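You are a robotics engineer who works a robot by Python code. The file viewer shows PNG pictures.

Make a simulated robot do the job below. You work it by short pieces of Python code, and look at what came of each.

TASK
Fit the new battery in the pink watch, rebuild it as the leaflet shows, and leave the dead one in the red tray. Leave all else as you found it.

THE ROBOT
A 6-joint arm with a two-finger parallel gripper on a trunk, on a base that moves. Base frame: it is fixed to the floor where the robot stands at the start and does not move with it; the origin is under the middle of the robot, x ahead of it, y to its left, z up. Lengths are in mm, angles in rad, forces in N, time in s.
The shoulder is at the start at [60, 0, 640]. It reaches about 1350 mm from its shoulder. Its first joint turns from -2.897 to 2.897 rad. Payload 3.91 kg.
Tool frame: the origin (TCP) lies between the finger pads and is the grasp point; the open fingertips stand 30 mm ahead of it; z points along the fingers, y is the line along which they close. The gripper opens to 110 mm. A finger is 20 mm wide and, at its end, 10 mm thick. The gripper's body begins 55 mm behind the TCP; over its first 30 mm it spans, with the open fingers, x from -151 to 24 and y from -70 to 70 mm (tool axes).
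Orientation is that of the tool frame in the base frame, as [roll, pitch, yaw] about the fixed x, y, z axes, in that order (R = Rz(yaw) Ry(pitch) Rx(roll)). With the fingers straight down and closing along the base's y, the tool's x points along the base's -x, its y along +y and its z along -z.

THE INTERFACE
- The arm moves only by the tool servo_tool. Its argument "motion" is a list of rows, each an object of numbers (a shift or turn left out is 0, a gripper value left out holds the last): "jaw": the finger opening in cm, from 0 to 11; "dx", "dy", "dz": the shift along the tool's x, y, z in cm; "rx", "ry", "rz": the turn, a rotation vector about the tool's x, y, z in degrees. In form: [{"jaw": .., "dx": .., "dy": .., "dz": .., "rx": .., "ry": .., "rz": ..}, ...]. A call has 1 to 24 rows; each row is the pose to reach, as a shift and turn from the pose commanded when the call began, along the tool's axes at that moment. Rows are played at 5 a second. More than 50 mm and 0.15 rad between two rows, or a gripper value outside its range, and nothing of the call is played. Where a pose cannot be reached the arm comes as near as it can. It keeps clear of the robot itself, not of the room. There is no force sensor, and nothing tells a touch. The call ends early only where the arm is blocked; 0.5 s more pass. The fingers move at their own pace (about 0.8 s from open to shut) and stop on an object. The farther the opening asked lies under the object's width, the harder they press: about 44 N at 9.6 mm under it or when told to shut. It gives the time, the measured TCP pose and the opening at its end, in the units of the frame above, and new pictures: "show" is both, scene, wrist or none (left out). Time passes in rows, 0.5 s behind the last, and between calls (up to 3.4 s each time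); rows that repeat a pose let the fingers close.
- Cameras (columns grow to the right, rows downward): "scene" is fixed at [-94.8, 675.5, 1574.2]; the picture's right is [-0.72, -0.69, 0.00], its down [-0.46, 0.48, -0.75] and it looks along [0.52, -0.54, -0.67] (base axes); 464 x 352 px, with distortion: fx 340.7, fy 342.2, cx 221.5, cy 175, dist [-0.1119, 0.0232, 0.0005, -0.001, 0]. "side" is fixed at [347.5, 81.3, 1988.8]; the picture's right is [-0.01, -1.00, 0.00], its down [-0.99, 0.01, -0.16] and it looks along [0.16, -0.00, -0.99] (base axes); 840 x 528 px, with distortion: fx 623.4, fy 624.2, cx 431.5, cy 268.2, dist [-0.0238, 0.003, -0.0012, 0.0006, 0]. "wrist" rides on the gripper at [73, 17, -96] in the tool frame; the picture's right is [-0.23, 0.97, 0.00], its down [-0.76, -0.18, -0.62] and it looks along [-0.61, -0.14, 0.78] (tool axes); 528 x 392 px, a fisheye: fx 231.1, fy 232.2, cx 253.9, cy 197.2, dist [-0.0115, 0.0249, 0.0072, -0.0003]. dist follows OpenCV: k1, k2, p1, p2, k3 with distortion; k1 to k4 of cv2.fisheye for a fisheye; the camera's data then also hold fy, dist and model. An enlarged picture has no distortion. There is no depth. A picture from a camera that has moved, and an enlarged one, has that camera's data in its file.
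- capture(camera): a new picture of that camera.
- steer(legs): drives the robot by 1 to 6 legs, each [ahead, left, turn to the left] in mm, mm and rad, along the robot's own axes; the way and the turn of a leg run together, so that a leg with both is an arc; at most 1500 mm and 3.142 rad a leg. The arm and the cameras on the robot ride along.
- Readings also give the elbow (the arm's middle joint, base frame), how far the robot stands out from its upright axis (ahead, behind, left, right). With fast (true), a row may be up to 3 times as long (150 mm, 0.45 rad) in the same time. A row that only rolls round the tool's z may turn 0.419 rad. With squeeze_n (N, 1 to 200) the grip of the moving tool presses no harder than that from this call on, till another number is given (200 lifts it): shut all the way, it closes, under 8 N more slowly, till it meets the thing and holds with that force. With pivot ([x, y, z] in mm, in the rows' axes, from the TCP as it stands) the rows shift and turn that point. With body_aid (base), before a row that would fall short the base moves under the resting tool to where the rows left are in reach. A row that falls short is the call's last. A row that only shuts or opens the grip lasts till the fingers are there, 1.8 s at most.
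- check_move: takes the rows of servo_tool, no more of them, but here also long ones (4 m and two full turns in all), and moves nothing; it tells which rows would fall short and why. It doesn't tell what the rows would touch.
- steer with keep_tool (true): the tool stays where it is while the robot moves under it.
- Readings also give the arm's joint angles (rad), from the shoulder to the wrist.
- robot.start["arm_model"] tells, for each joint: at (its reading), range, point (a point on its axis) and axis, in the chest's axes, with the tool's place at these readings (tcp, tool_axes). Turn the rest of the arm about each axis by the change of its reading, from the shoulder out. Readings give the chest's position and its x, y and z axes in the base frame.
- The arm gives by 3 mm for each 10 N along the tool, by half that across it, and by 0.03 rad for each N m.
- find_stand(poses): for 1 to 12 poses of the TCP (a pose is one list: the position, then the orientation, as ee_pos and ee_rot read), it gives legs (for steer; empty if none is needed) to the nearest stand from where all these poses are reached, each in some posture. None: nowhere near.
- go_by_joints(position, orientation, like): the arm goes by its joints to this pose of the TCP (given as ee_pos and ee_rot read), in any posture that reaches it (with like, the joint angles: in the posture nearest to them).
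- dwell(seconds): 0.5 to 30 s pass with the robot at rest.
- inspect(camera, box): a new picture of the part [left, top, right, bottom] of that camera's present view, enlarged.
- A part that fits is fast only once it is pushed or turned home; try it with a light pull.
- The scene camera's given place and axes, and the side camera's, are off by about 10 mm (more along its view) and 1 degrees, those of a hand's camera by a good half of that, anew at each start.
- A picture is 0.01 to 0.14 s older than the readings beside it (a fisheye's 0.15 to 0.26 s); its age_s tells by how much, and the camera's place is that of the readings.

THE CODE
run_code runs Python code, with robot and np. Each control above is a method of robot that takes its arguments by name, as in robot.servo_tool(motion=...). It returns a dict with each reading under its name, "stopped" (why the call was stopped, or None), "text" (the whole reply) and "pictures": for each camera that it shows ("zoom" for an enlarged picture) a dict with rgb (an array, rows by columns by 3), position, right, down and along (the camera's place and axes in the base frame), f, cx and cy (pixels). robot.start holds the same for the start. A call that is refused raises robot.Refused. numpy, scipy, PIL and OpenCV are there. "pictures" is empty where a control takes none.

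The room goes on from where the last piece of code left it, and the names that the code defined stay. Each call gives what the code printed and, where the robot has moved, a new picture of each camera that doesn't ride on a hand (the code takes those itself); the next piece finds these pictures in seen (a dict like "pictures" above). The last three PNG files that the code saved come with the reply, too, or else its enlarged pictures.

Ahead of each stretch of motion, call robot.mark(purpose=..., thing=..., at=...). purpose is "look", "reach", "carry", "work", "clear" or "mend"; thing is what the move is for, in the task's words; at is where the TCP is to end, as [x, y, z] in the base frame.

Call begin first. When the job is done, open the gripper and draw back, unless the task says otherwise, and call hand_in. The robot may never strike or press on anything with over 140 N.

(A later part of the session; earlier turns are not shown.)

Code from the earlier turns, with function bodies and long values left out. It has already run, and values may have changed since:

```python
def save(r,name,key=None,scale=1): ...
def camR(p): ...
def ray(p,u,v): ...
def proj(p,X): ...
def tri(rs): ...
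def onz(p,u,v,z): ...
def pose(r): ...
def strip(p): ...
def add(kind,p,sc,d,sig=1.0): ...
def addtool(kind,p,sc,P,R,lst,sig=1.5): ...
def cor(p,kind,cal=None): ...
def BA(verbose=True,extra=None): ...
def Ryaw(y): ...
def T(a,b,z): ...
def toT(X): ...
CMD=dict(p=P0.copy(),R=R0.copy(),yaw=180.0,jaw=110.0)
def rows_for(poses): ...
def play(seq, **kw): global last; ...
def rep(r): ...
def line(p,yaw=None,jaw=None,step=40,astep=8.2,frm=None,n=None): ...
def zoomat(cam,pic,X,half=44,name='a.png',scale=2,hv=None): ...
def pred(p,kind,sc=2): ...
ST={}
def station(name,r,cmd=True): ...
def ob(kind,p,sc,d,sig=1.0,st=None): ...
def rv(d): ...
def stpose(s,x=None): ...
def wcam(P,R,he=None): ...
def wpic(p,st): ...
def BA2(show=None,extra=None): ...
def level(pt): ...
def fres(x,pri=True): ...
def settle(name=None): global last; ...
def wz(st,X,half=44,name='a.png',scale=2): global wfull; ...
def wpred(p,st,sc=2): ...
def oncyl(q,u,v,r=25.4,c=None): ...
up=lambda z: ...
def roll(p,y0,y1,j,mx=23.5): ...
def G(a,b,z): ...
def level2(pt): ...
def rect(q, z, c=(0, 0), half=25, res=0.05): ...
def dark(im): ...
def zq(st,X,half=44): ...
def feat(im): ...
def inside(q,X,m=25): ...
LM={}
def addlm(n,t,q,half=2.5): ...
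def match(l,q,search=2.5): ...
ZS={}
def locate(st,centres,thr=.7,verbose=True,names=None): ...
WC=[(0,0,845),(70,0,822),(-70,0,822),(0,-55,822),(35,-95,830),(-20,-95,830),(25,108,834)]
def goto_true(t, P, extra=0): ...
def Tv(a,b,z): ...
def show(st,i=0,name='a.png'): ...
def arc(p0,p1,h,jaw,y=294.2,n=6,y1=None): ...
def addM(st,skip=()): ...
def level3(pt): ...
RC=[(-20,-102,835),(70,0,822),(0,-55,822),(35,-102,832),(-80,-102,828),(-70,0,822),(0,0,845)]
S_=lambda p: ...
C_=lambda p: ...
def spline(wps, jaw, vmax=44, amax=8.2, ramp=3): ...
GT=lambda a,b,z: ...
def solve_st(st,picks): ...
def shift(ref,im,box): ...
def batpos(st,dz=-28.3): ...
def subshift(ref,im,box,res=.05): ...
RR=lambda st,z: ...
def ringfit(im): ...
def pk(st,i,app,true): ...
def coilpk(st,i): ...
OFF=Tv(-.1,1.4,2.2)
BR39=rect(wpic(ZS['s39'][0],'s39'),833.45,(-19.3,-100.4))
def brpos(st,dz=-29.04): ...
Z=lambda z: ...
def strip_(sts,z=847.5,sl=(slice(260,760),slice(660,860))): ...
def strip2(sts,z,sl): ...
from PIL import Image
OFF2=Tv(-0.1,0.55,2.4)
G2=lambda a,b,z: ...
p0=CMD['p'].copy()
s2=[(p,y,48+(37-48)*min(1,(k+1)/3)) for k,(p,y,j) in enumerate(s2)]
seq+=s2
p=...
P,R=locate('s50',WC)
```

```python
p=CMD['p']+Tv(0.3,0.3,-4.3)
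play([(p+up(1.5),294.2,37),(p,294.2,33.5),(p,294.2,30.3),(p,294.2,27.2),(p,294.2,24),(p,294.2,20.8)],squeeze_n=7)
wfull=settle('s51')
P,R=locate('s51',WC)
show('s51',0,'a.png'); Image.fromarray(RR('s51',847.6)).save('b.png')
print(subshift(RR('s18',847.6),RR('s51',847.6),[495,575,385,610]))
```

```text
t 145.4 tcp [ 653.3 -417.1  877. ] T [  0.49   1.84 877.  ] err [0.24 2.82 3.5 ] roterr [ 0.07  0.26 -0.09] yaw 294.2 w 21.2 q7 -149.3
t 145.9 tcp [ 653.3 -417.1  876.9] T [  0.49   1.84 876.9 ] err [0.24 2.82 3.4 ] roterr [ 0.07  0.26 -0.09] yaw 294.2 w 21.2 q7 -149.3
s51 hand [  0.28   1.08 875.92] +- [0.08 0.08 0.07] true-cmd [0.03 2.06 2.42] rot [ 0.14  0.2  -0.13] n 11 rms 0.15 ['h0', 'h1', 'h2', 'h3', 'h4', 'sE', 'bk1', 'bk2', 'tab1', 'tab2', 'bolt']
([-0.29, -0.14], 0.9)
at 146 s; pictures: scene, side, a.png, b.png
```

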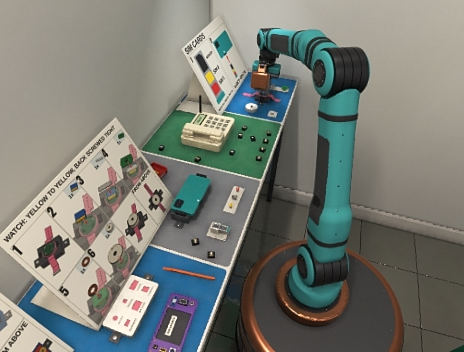

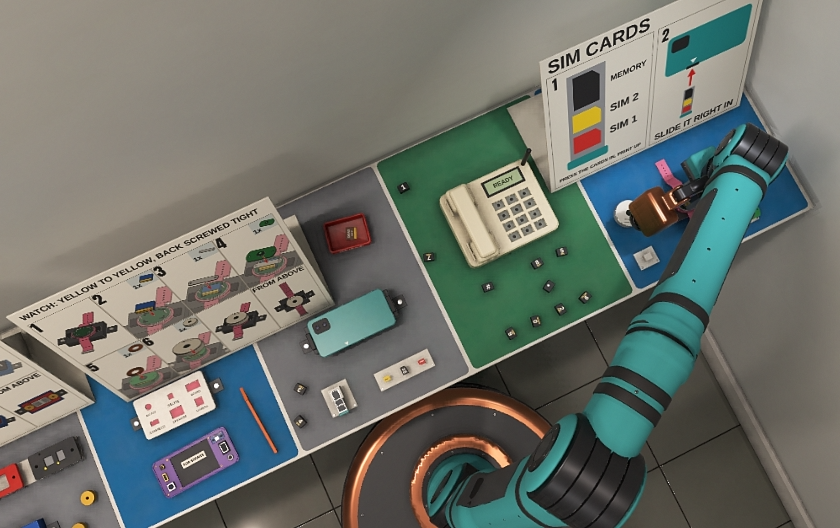

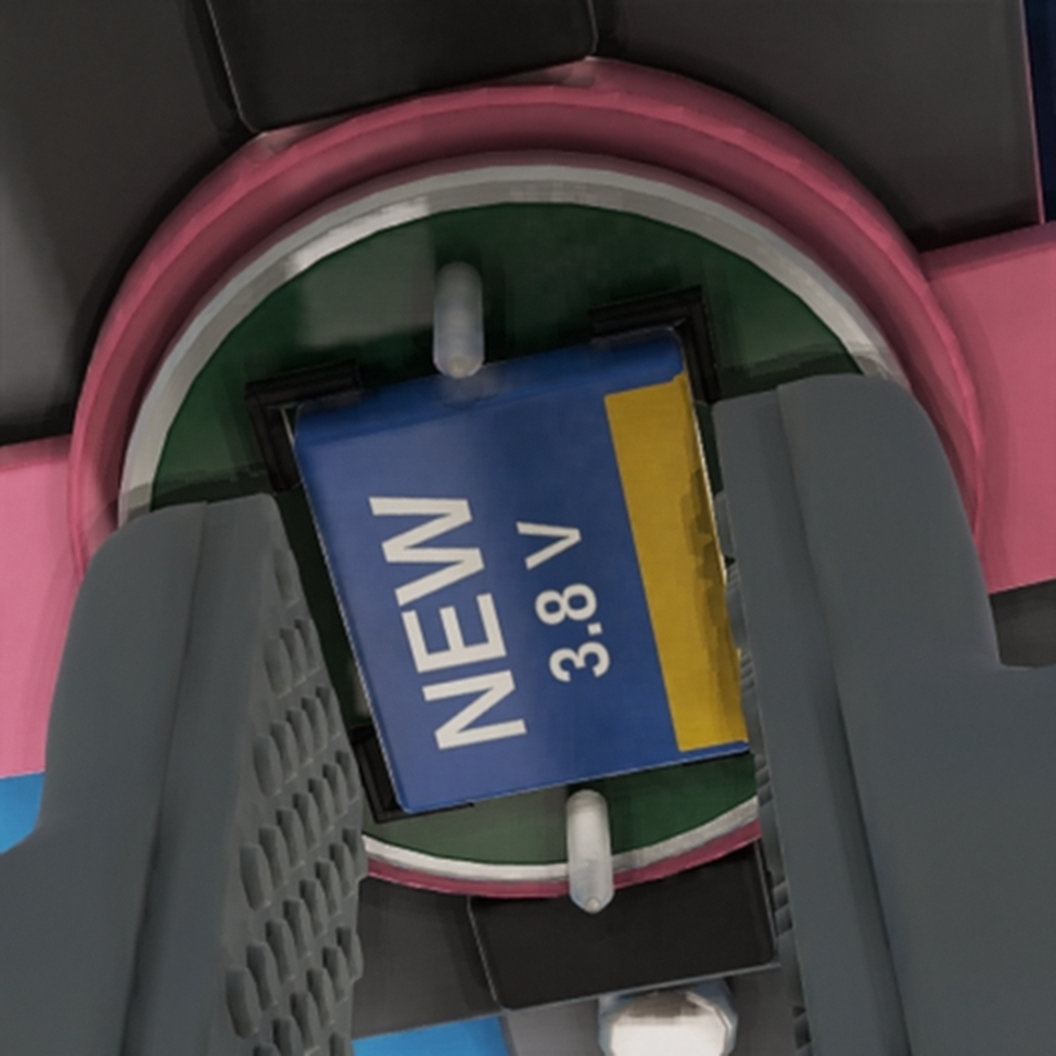

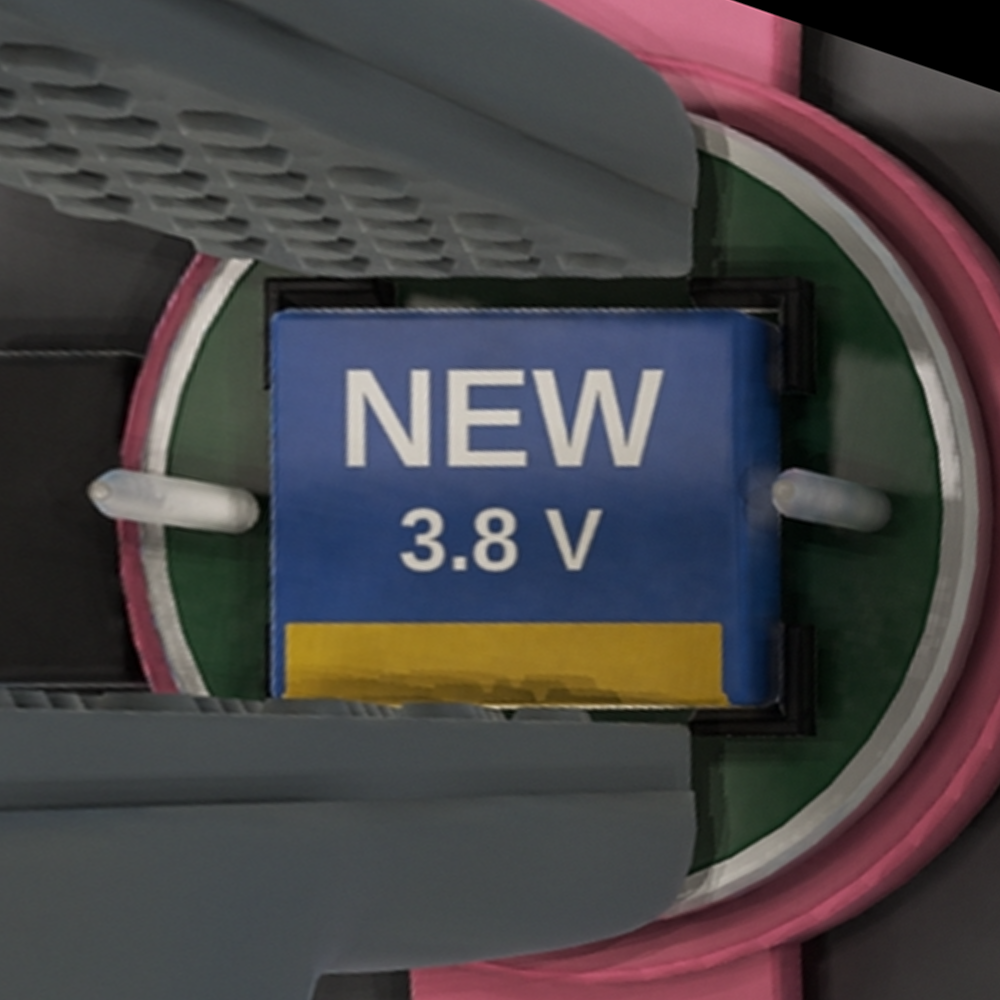

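```python
robot.mark(purpose='work',thing='new battery',at=T(-0.15,0.5,875.9).tolist())
p=CMD['p']+Tv(-0.3,0,0)
play([(p,294.2,0)],squeeze_n=15)
play([(p+up(-2.3),294.2,0),(p+up(-4.5),294.2,0),(p+up(-4.5),294.2,0),(p+up(-2),294.2,0),(p+up(-0.3),294.2,0),(p+up(-0.3),294.2,0),(p+up(-0.3),294.2,29)])
wfull=settle('s52')
P,R=locate('s52',WC)
show('s52',0,'a.png'); Image.fromarray(RR('s52',847.6)).save('b.png')
print(subshift(RR('s18',847.6),RR('s52',847.6),[495,575,385,610]))
```

```text
t 146.7 tcp [ 652.9 -417.5  876.9] T [ -0.04   1.64 876.9 ] err [0.01 2.62 3.4 ] roterr [-0.04  0.08 -0.09] yaw 294.2 w 19.2 q7 -149.4
t 148.5 tcp [ 653.7 -417.6  875.5] T [  0.65   1.22 875.5 ] err [0.7 2.2 2.3] roterr [ 0.04  0.18 -0.09] yaw 294.2 w 29.5 q7 -149.4
t 149.0 tcp [ 653.7 -417.6  875.6] T [  0.65   1.22 875.6 ] err [0.7 2.2 2.4] roterr [ 0.07  0.13 -0.09] yaw 294.2 w 29.5 q7 -149.4
s52 hand [ -0.01   0.55 874.88] +- [0.07 0.08 0.07] true-cmd [0.04 1.53 1.68] rot [ 0.09  0.11 -0.1 ] n 11 rms 0.12 ['h0', 'h1', 'h2', 'h3', 'h4', 'sE', 'bk1', 'bk2', 'tab1', 'tab2', 'bolt']
([-0.27, -0.24], 0.89)
at 149 s; pictures: scene, side, a.png, b.png
```

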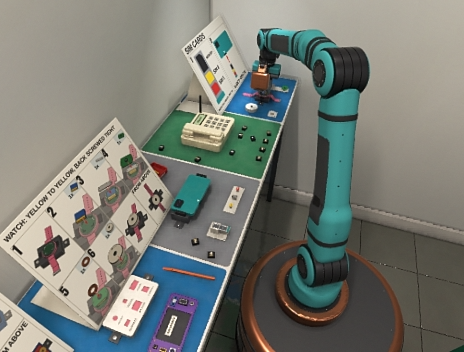

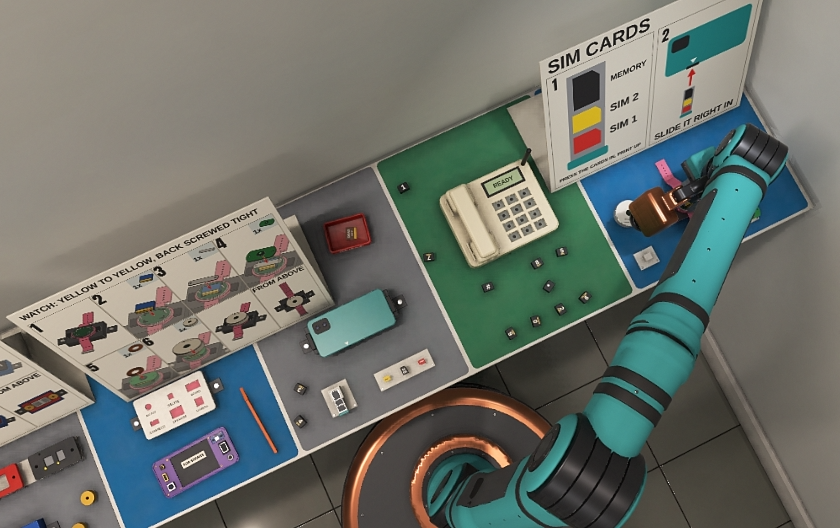

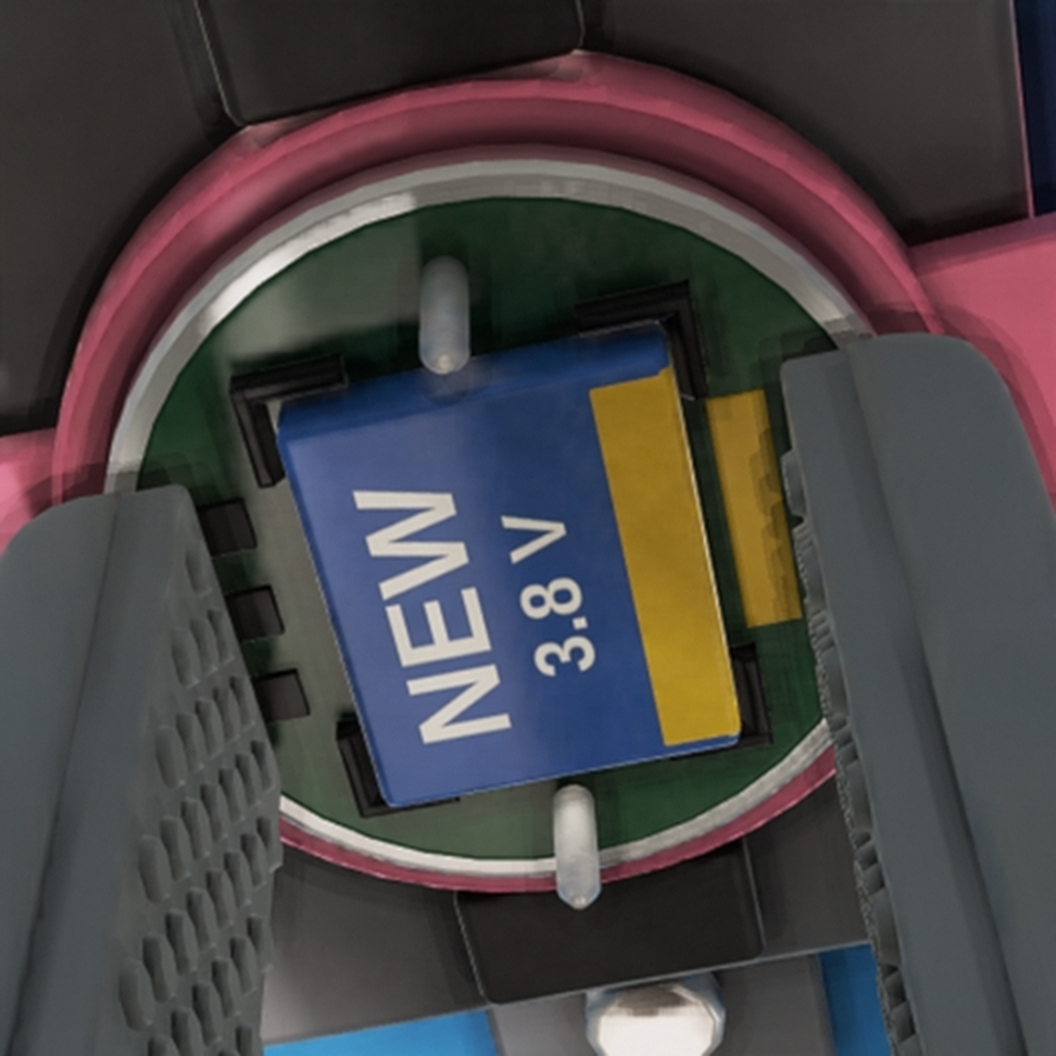

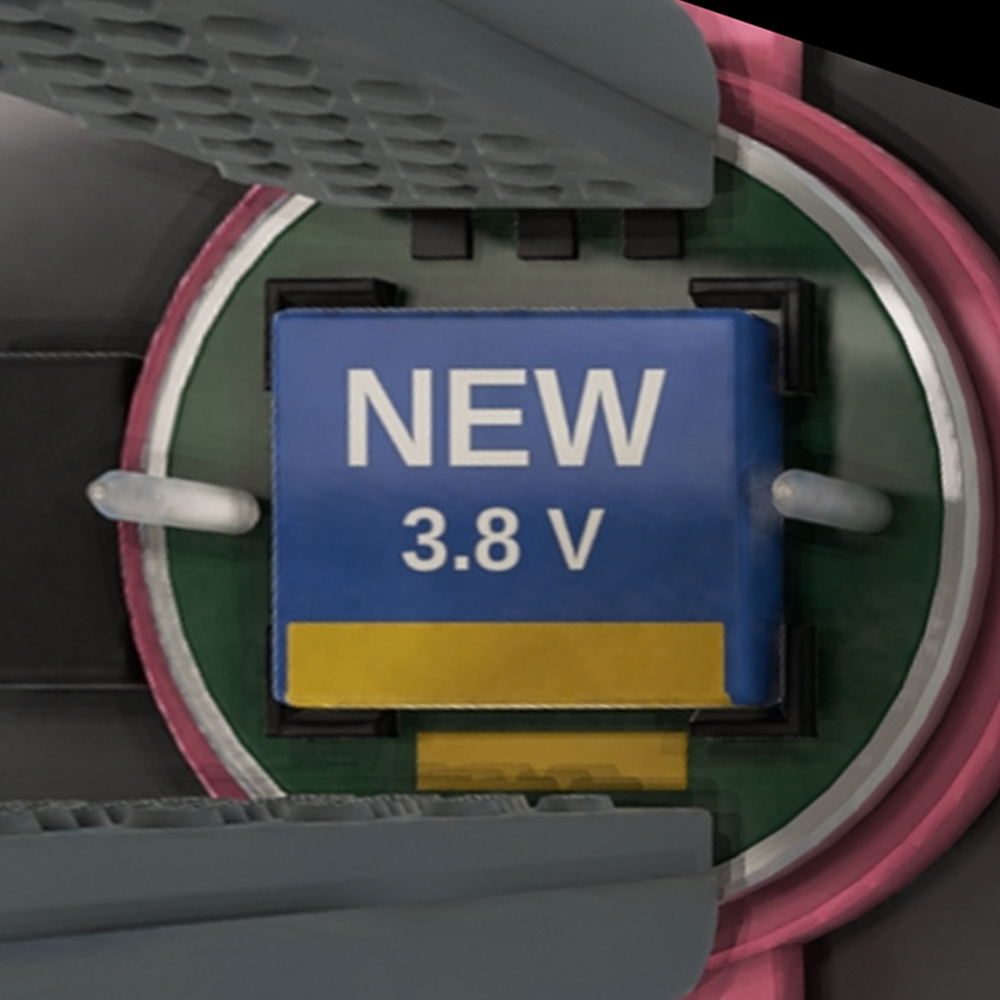

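```python
robot.mark(purpose='reach',thing='bracket',at=T(-19.8,-101.9,862.3).tolist())
p0=CMD['p'].copy()
seq=[(p0+up(2.5),294.2,29),(p0+up(8),294.2,29)]
s2=spline([(p0+up(8),294.2),(G(-1,-6,889),294.2),(G(-10,-55,890),294.2),(G(-19,-97,878),294.2),(G(-19.8,-101.9,866.5),294.2)],20,vmax=30,ramp=3)
s2=[(p,y,29 if k<1 else 20) for k,(p,y,j) in enumerate(s2)]
seq+=s2
play(seq)
wfull=settle('s53')
P,R=locate('s53',RC,names=['bdH','bdH2','bdD','plc','coil2','h0','h1','h2','h3','h4','sE','bk1','bk2','tab1','tab2','bolt'])
show('s53',0,'a.png')
Image.fromarray(rect(wpic(ZS['s53'][0],'s53'),833.45,c=(-19.9,-102))).save('b.png')
print(list(LM.keys()))
```

```text
t 151.1 tcp [ 676.6 -520.7  865.1] T [ -20.73 -102.2   865.1 ] err [-1.03  1.1   0.8 ] roterr [ 0.09 -0.06  0.02] yaw 294.2 w 20.0 q7 -154.4
t 151.6 tcp [ 676.7 -520.8  865.1] T [ -20.68 -102.34  865.1 ] err [-0.98  0.96  0.8 ] roterr [ 0.09 -0.06  0.02] yaw 294.2 w 20.0 q7 -154.4
s53 hand [ -20.2  -101.84  866.09] +- [0.08 0.05 0.09] true-cmd [-0.5   1.46  1.79] rot [ 0.02 -0.06  0.05] n 7 rms 0.33 ['sE', 'bk2', 'bdH', 'bdH2', 'bdD', 'plc', 'coil2']
['h0', 'h1', 'h2', 'h3', 'h4', 'sE', 'bk1', 'bk2', 'tab1', 'tab2', 'bolt', 'ymR', 'ymL', 'sc2', 'sc1', 'bdH', 'bdH2', 'bdD', 'plc', 'coil2']
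at 152 s; pictures: scene, side, a.png, b.png
```

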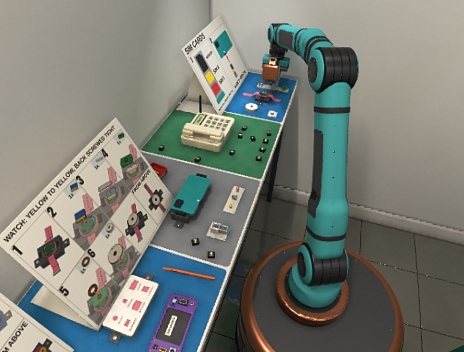

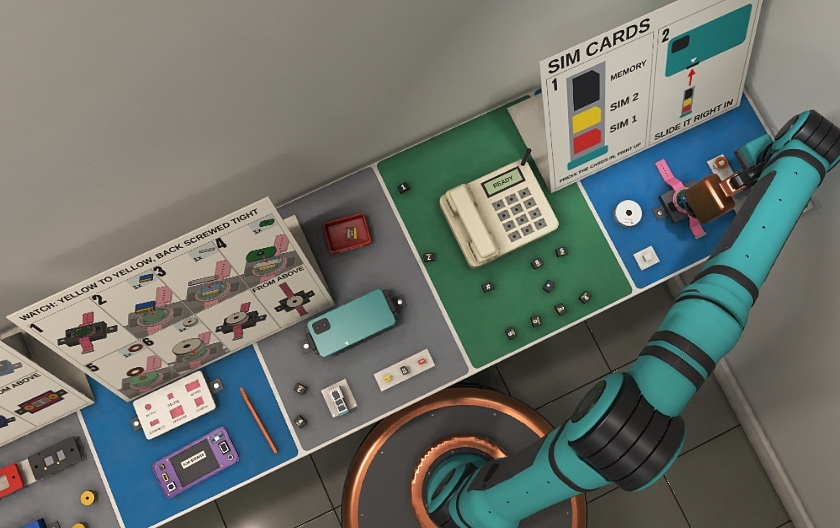

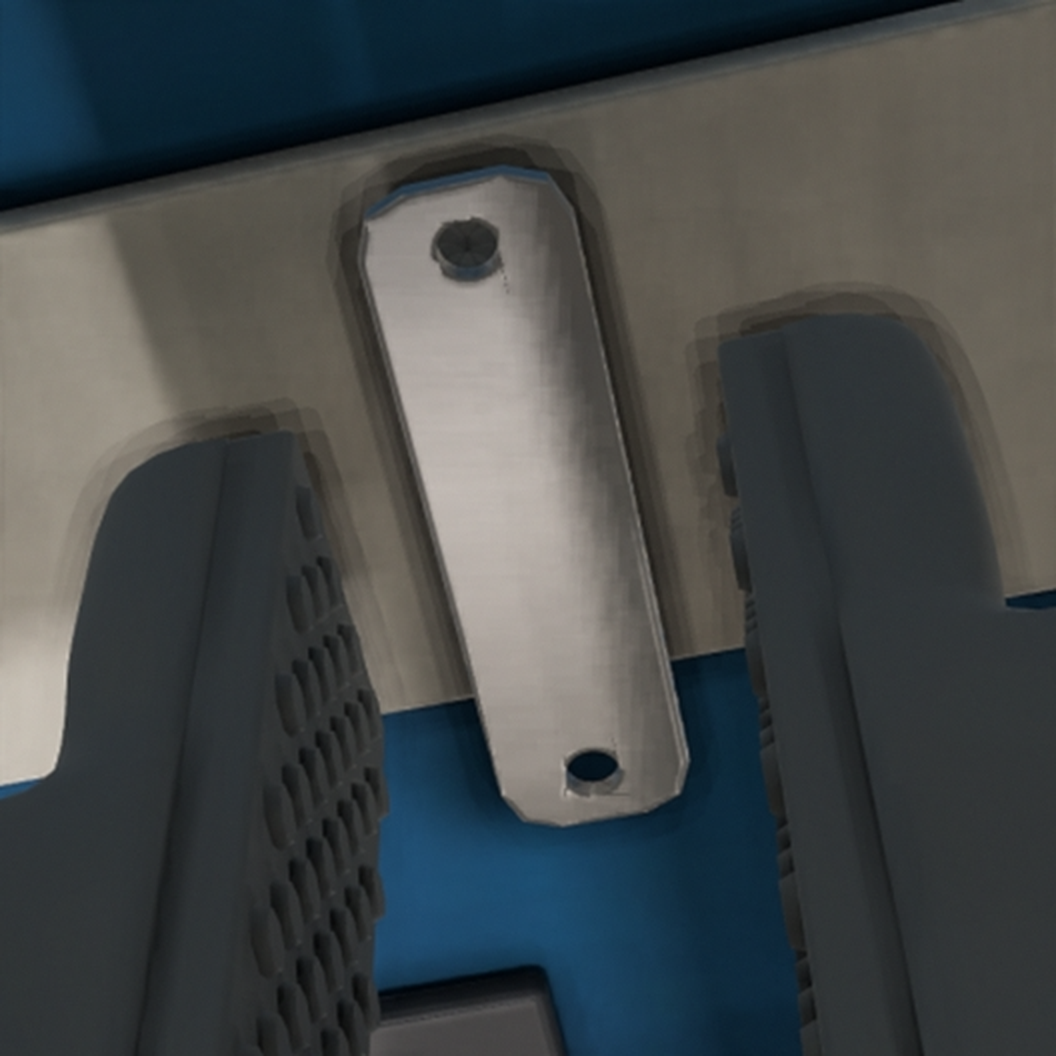

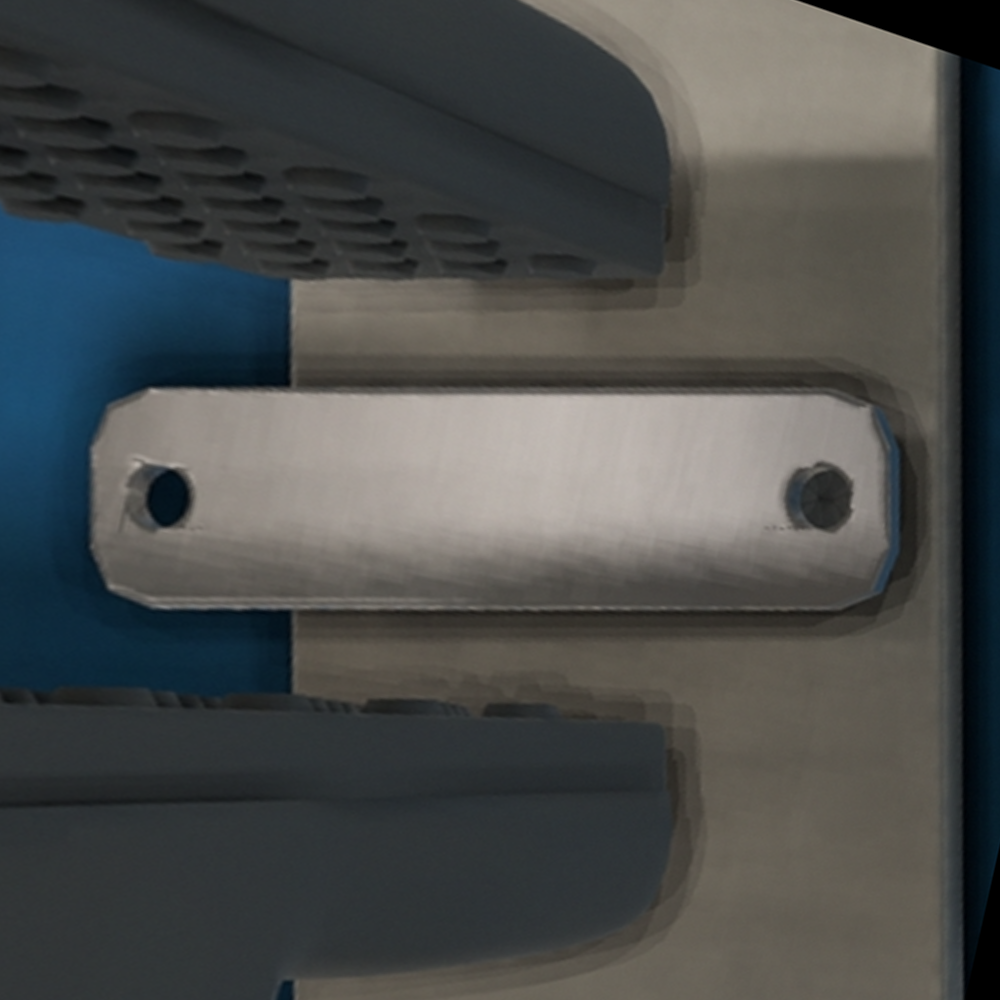

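```python
p=CMD['p']+Tv(0.35,0.3,-4.3)
play([(p+up(1.5),294.2,20),(p,294.2,16),(p,294.2,16)])
play([(p,294.2,0)],squeeze_n=7)
wfull=settle('s54')
P,R=locate('s54',RC,names=['bdH','bdH2','bdD','plc','coil2','h0','h1','h2','h3','h4','sE','bk1','bk2','tab1','tab2','bolt'])
show('s54',0,'a.png')
Image.fromarray(rect(wpic(ZS['s54'][0],'s54'),833.45,c=(-19.9,-102))).save('b.png')
```

```text
t 152.3 tcp [ 677.3 -521.3  862.6] T [ -20.34 -103.04  862.6 ] err [-0.99 -0.04  2.6 ] roterr [0.14 0.1  0.02] yaw 294.2 w 15.6 q7 -154.4
t 153.0 tcp [ 676.8 -520.8  862.5] T [ -20.59 -102.38  862.5 ] err [-1.24  0.62  2.5 ] roterr [ 0.04 -0.08  0.02] yaw 294.2 w 10.3 q7 -154.4
t 153.5 tcp [ 677.1 -521.   862.7] T [ -20.4  -102.68  862.7 ] err [-1.05  0.32  2.7 ] roterr [ 0.09 -0.06  0.02] yaw 294.2 w 10.3 q7 -154.4
s54 hand [ -20.13 -101.57  862.33] +- [0.07 0.05 0.09] true-cmd [-0.78  1.43  2.33] rot [-0.06 -0.05  0.04] n 9 rms 0.32 ['h2', 'h3', 'h4', 'bk2', 'bdH', 'bdH2', 'bdD', 'plc', 'coil2']
at 154 s; pictures: scene, side, a.png, b.png
```

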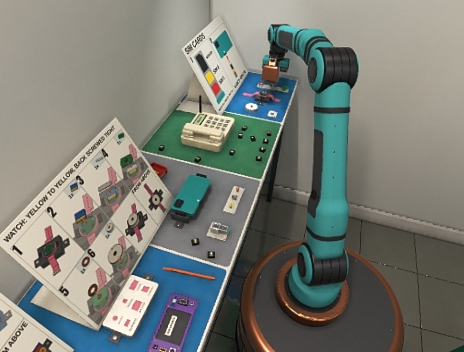

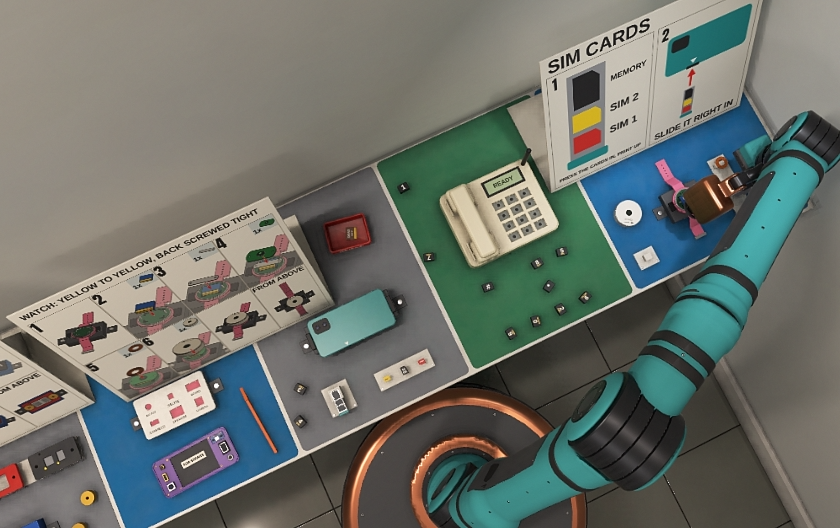

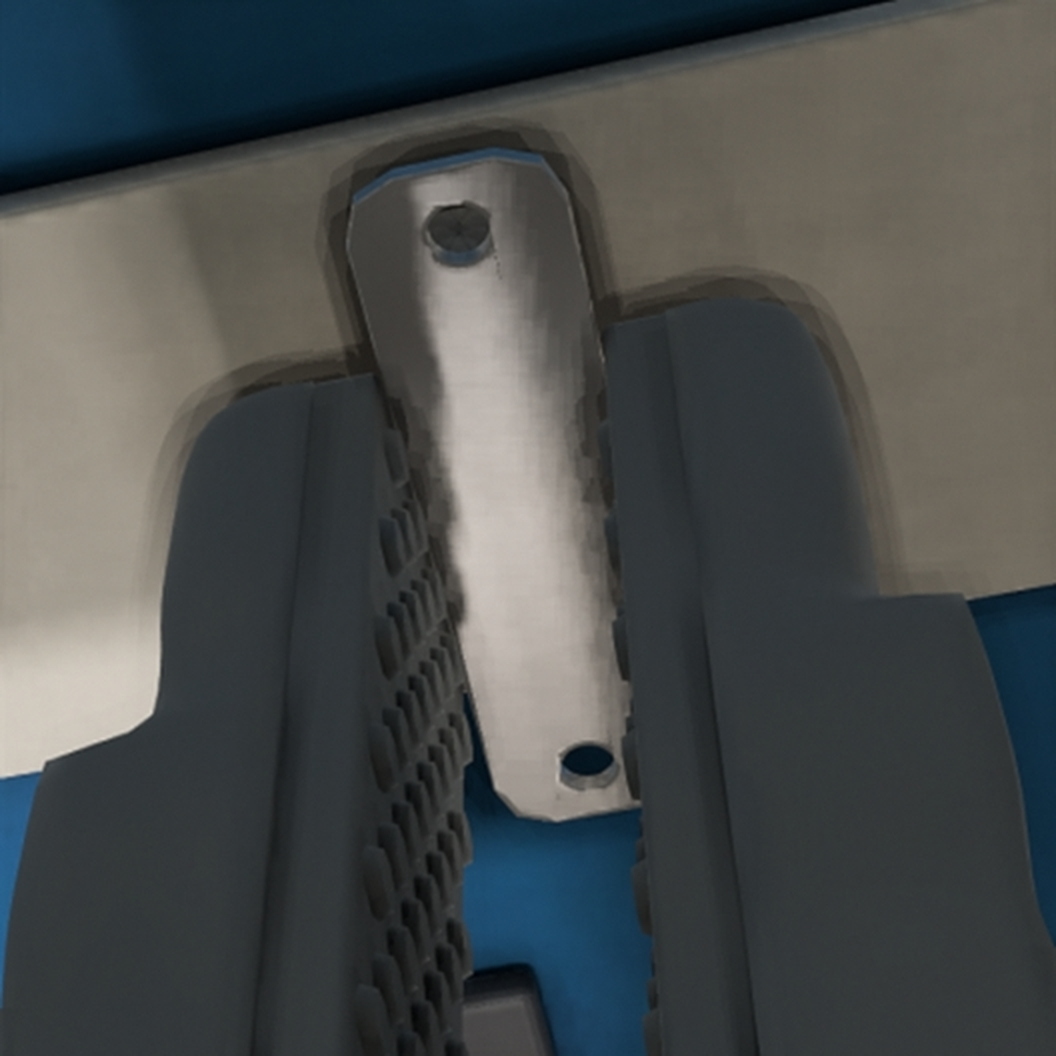

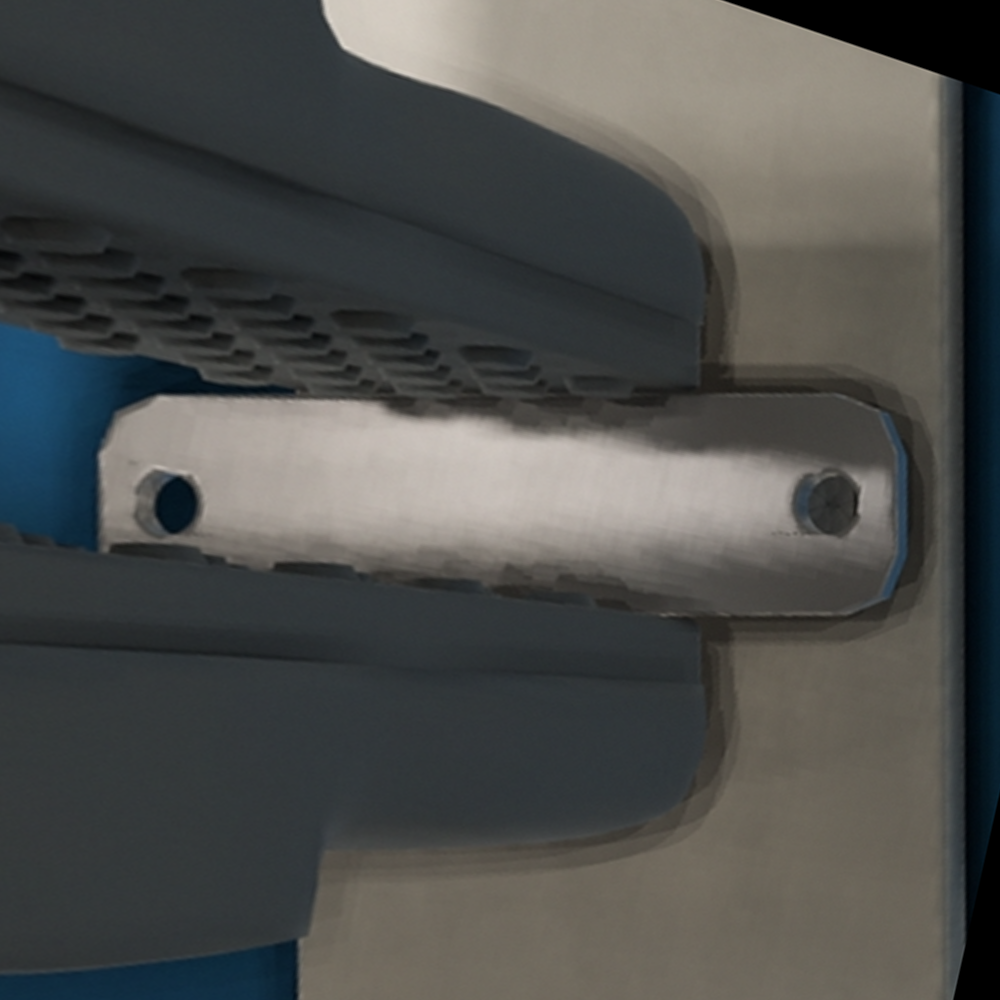

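```python
robot.mark(purpose='carry',thing='bracket',at=T(-0.15,0.4,878.3).tolist())
P54=stpose(ST['s54']); BR54=rect(wpic(ZS['s54'][0],'s54'),833.45,c=toT(P54[0])[:2])
p0=CMD['p'].copy()
seq=[(p0+up(2),294.2,0),(p0+up(7),294.2,0)]
seq+=spline([(p0+up(7),294.2),(G(-18.5,-94,882),294.2),(G(-9,-48,895),294.2),(G(-1,-4,892),294.2),(G(-0.15,0.4,884),294.2)],0,vmax=30,ramp=3)
play(seq,squeeze_n=12)
wfull=settle('s55')
P,R=locate('s55',WC)
show('s55',0,'a.png')
im=rect(wpic(ZS['s55'][0],'s55'),P[2]-28.88); Image.fromarray(im).save('b.png')
im2=rect(wpic(ZS['s55'][0],'s55'),P[2]-28.88,c=toT(P)[:2])
print('in hand vs s54',subshift(BR54,im2,[440,540,110,230]),subshift(BR54,im2,[400,600,770,900]))
print('vs BR39'); _=brpos('s55',-28.88)
```

```text
t 155.6 tcp [ 653.5 -417.6  884.2] T [  0.46   1.31 884.2 ] err [0.51 2.31 2.4 ] roterr [ 0.09 -0.06  0.02] yaw 294.2 w 10.4 q7 -149.5
t 156.1 tcp [ 653.5 -417.6  884.3] T [  0.46   1.31 884.3 ] err [0.51 2.31 2.5 ] roterr [ 0.09 -0.06  0.02] yaw 294.2 w 10.4 q7 -149.5
s55 hand [  0.05   0.48 883.82] +- [0.08 0.08 0.07] true-cmd [0.1  1.48 2.02] rot [ 0.05 -0.03  0.01] n 12 rms 0.11 ['h0', 'h1', 'h2', 'h3', 'h4', 'sE', 'bk1', 'bk2', 'tab1', 'tab2', 'bolt', 'ymR']
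in hand vs s54 ([-0.02, 0.13], 0.88) ([-0.02, 0.05], 0.51)
vs BR39
L ([0.22, 0.34], 0.89) R ([0.06, 0.25], 0.57) top 854.9436381635596
at 156 s; pictures: scene, side, a.png, b.png
```

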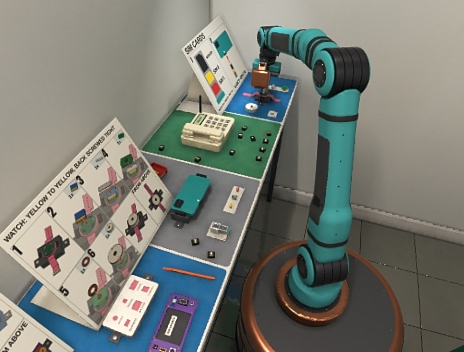

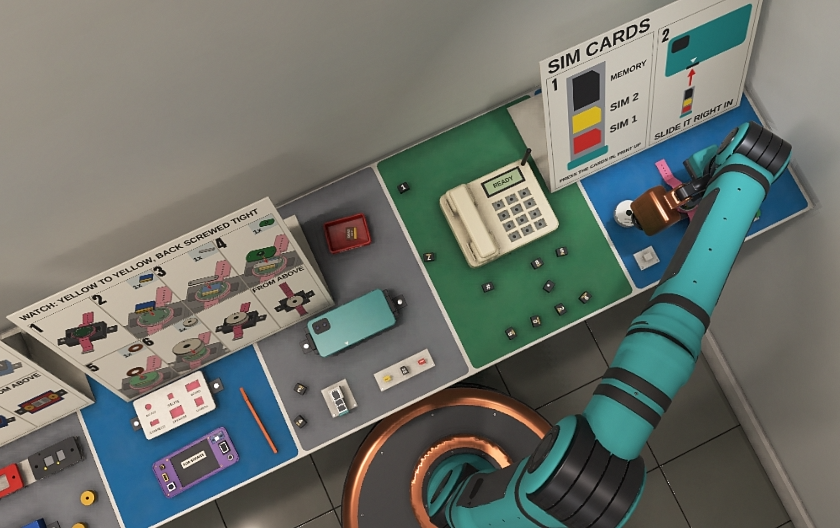

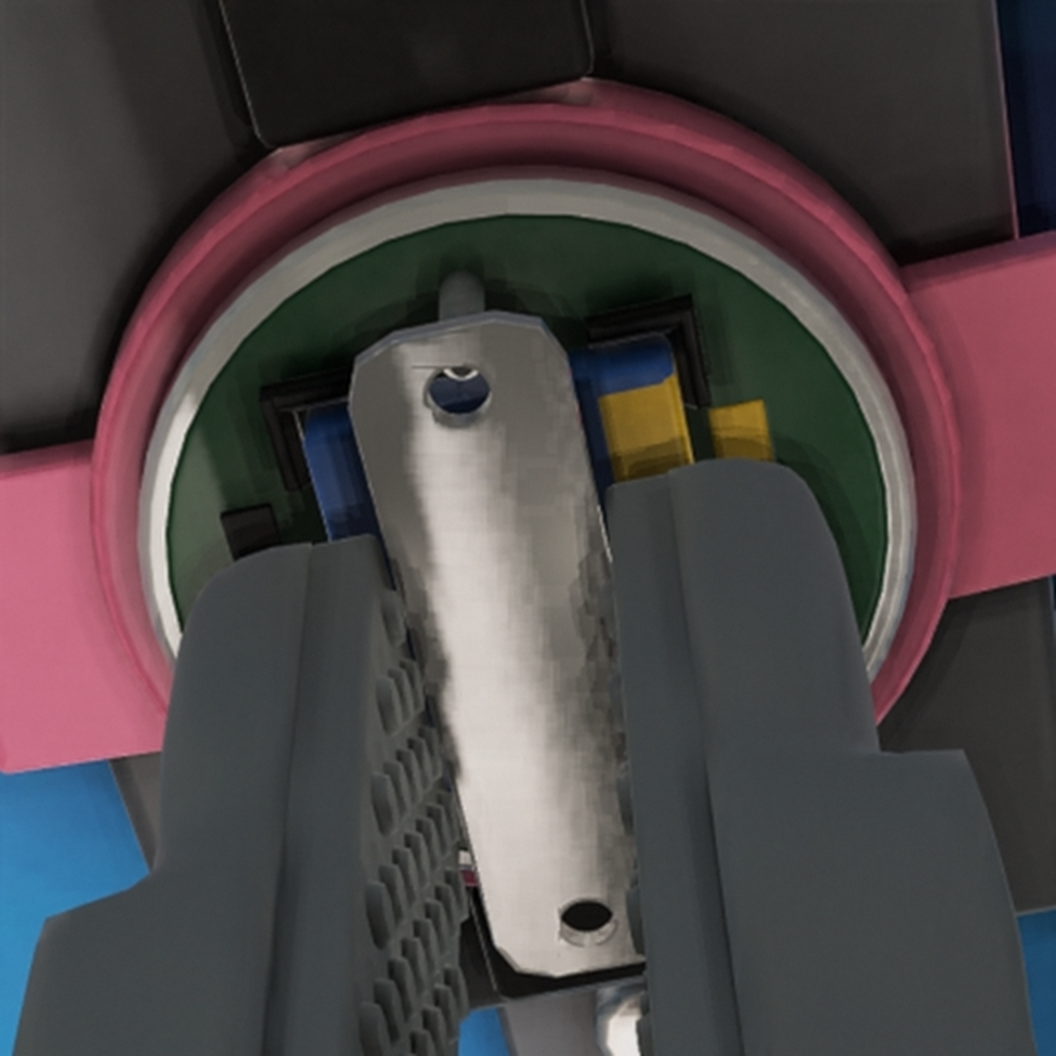

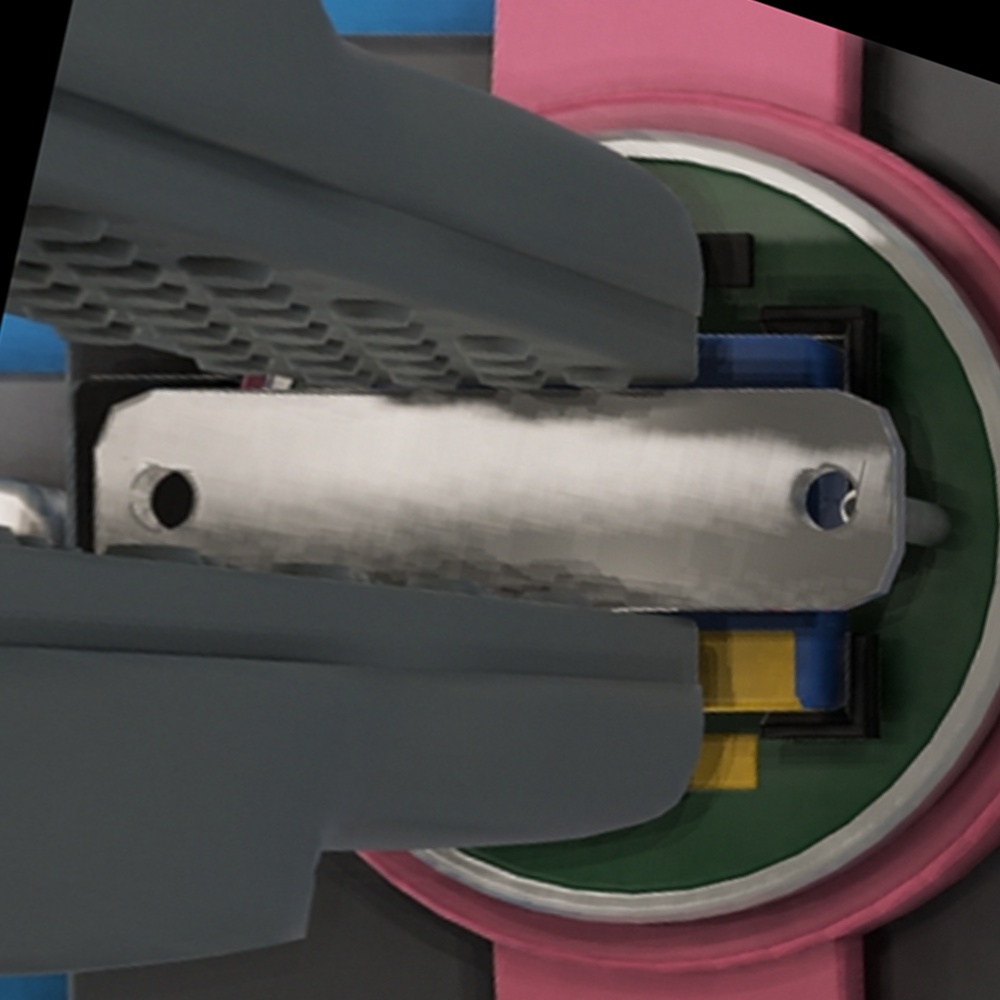

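```python
p=CMD['p']+Tv(0.1,-0.15,-5.6)
play([(p+up(4),294.2,0),(p+up(2.4),294.2,0),(p+up(1),294.2,0),(p,294.2,0)])
wfull=settle('s56')
P,R=locate('s56',WC)
show('s56',0,'a.png')
im=rect(wpic(ZS['s56'][0],'s56'),P[2]-28.88); Image.fromarray(im).save('b.png')
im2=rect(wpic(ZS['s56'][0],'s56'),P[2]-28.88,c=toT(P)[:2])
print('in hand vs s54',subshift(BR54,im2,[440,540,110,230]),subshift(BR54,im2,[400,600,770,900]))
```

```text
t 157.2 tcp [ 653.6 -417.6  878.7] T [  0.55   1.26 878.7 ] err [0.5  2.41 2.5 ] roterr [ 0.09 -0.06  0.02] yaw 294.2 w 10.4 q7 -149.5
t 157.7 tcp [ 653.5 -417.5  878.8] T [  0.5   1.4 878.8] err [0.45 2.55 2.6 ] roterr [ 0.09 -0.06  0.02] yaw 294.2 w 10.4 q7 -149.5
s56 hand [  0.03   0.63 878.47] +- [0.08 0.09 0.07] true-cmd [-0.02  1.78  2.27] rot [ 0.03 -0.02  0.  ] n 11 rms 0.11 ['h0', 'h1', 'h2', 'h3', 'h4', 'sE', 'bk1', 'bk2', 'tab1', 'tab2', 'bolt']
in hand vs s54 ([-0.12, -0.01], 0.47) ([-0.03, 0.02], 0.58)
at 158 s; pictures: scene, side, a.png, b.png
```

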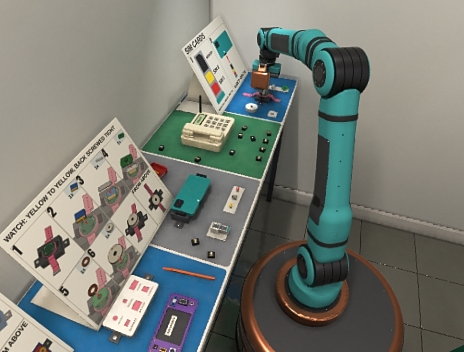

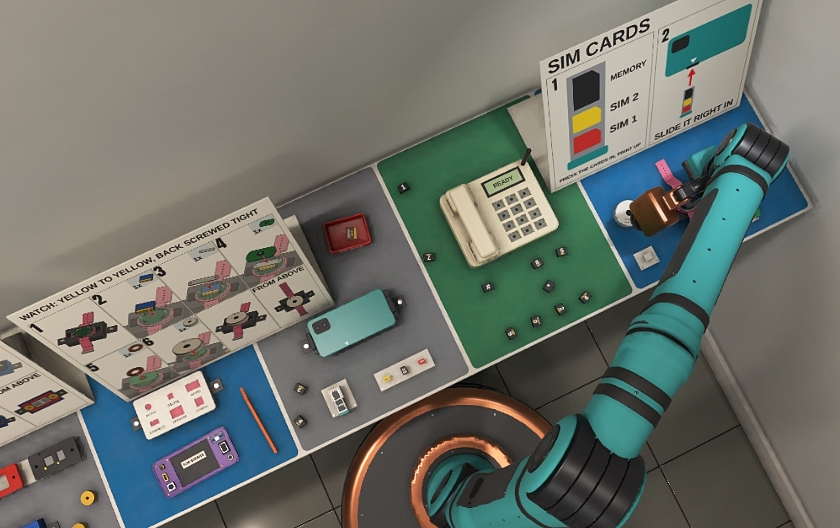

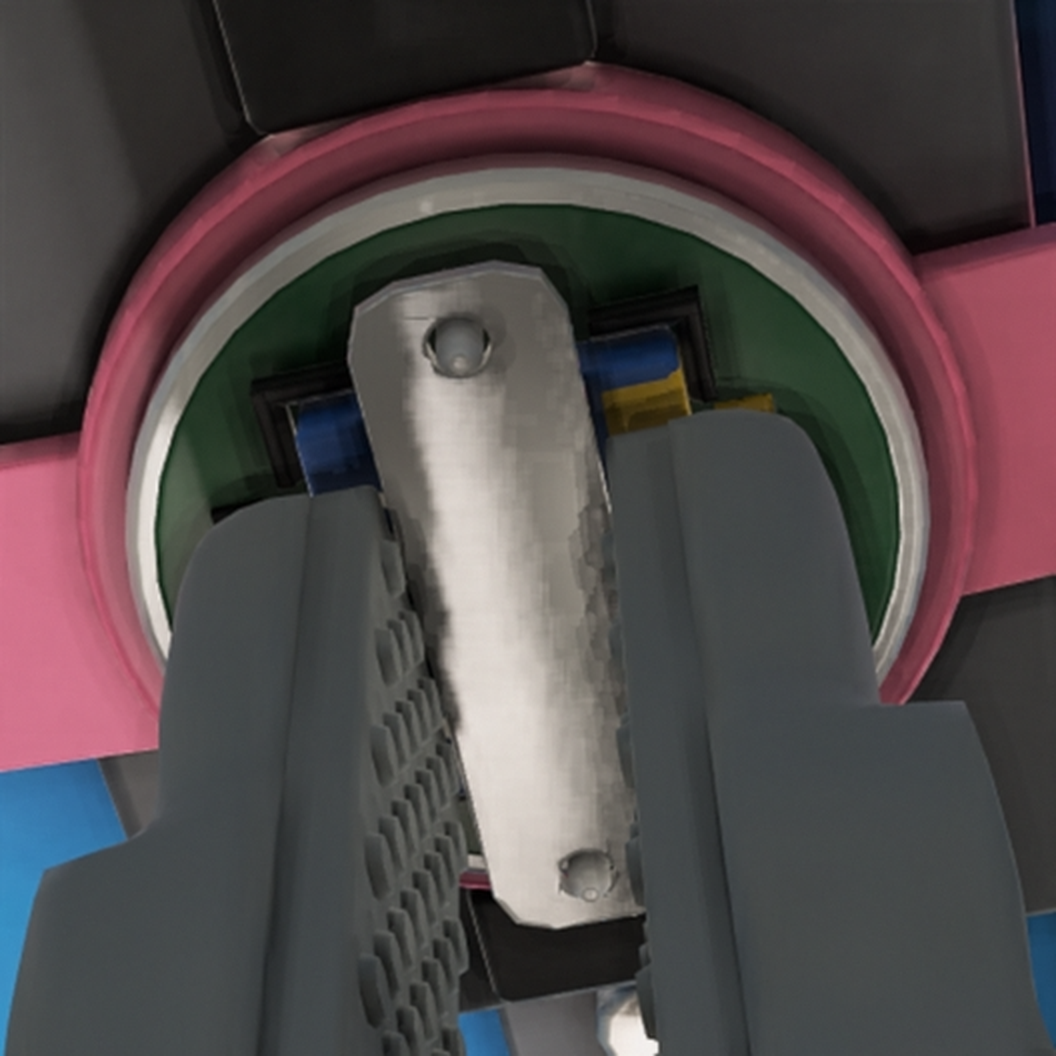

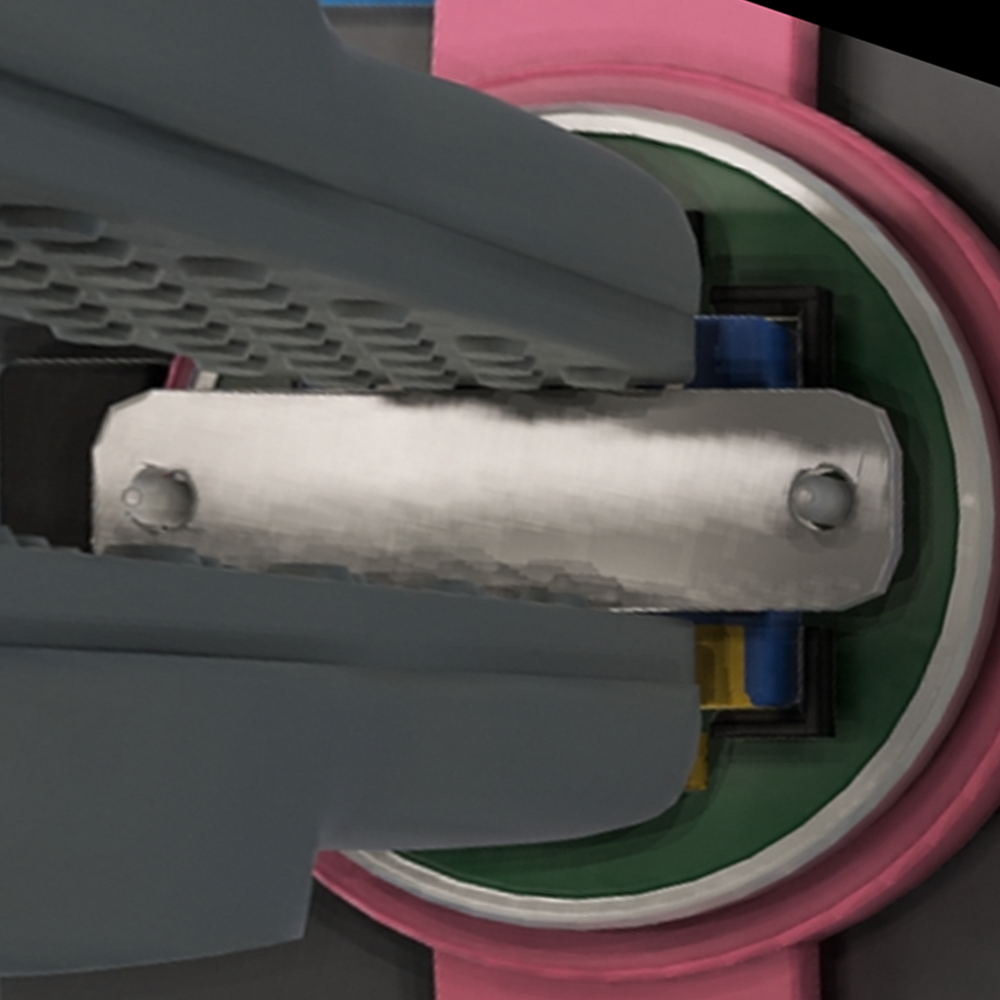

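```python
robot.mark(purpose='work',thing='bracket',at=T(0,0.3,878.6).tolist())
p=CMD['p'].copy()
play([(p,294.2,16),(p+up(3),294.2,16)])
wfull=robot.capture(camera='wrist')['pictures']['wrist']; station('s57',last)
P,R=locate('s57',WC)
show('s57',0,'a.png'); Image.fromarray(RR('s57',848.6)).save('b.png')
print(subshift(BR39,RR('s57',848.6),[420,540,90,240]),subshift(BR39,RR('s57',848.6),[400,600,760,900]))
```

```text
t 158.5 tcp [ 653.  -418.9  882.1] T [ -0.53   0.32 882.1 ] err [-0.58  1.47  2.9 ] roterr [0.04 0.05 0.02] yaw 294.2 w 16.4 q7 -149.5
s57 hand [  0.22   0.4  879.34] +- [0.08 0.09 0.07] true-cmd [0.17 1.55 0.14] rot [0.05 0.05 0.01] n 11 rms 0.1 ['h0', 'h1', 'h2', 'h3', 'h4', 'sE', 'bk1', 'bk2', 'tab1', 'tab2', 'bolt']
([0.19, 0.33], 0.59) ([-0.02, 0.4], 0.52)
at 158 s; pictures: scene, side, a.png, b.png
```

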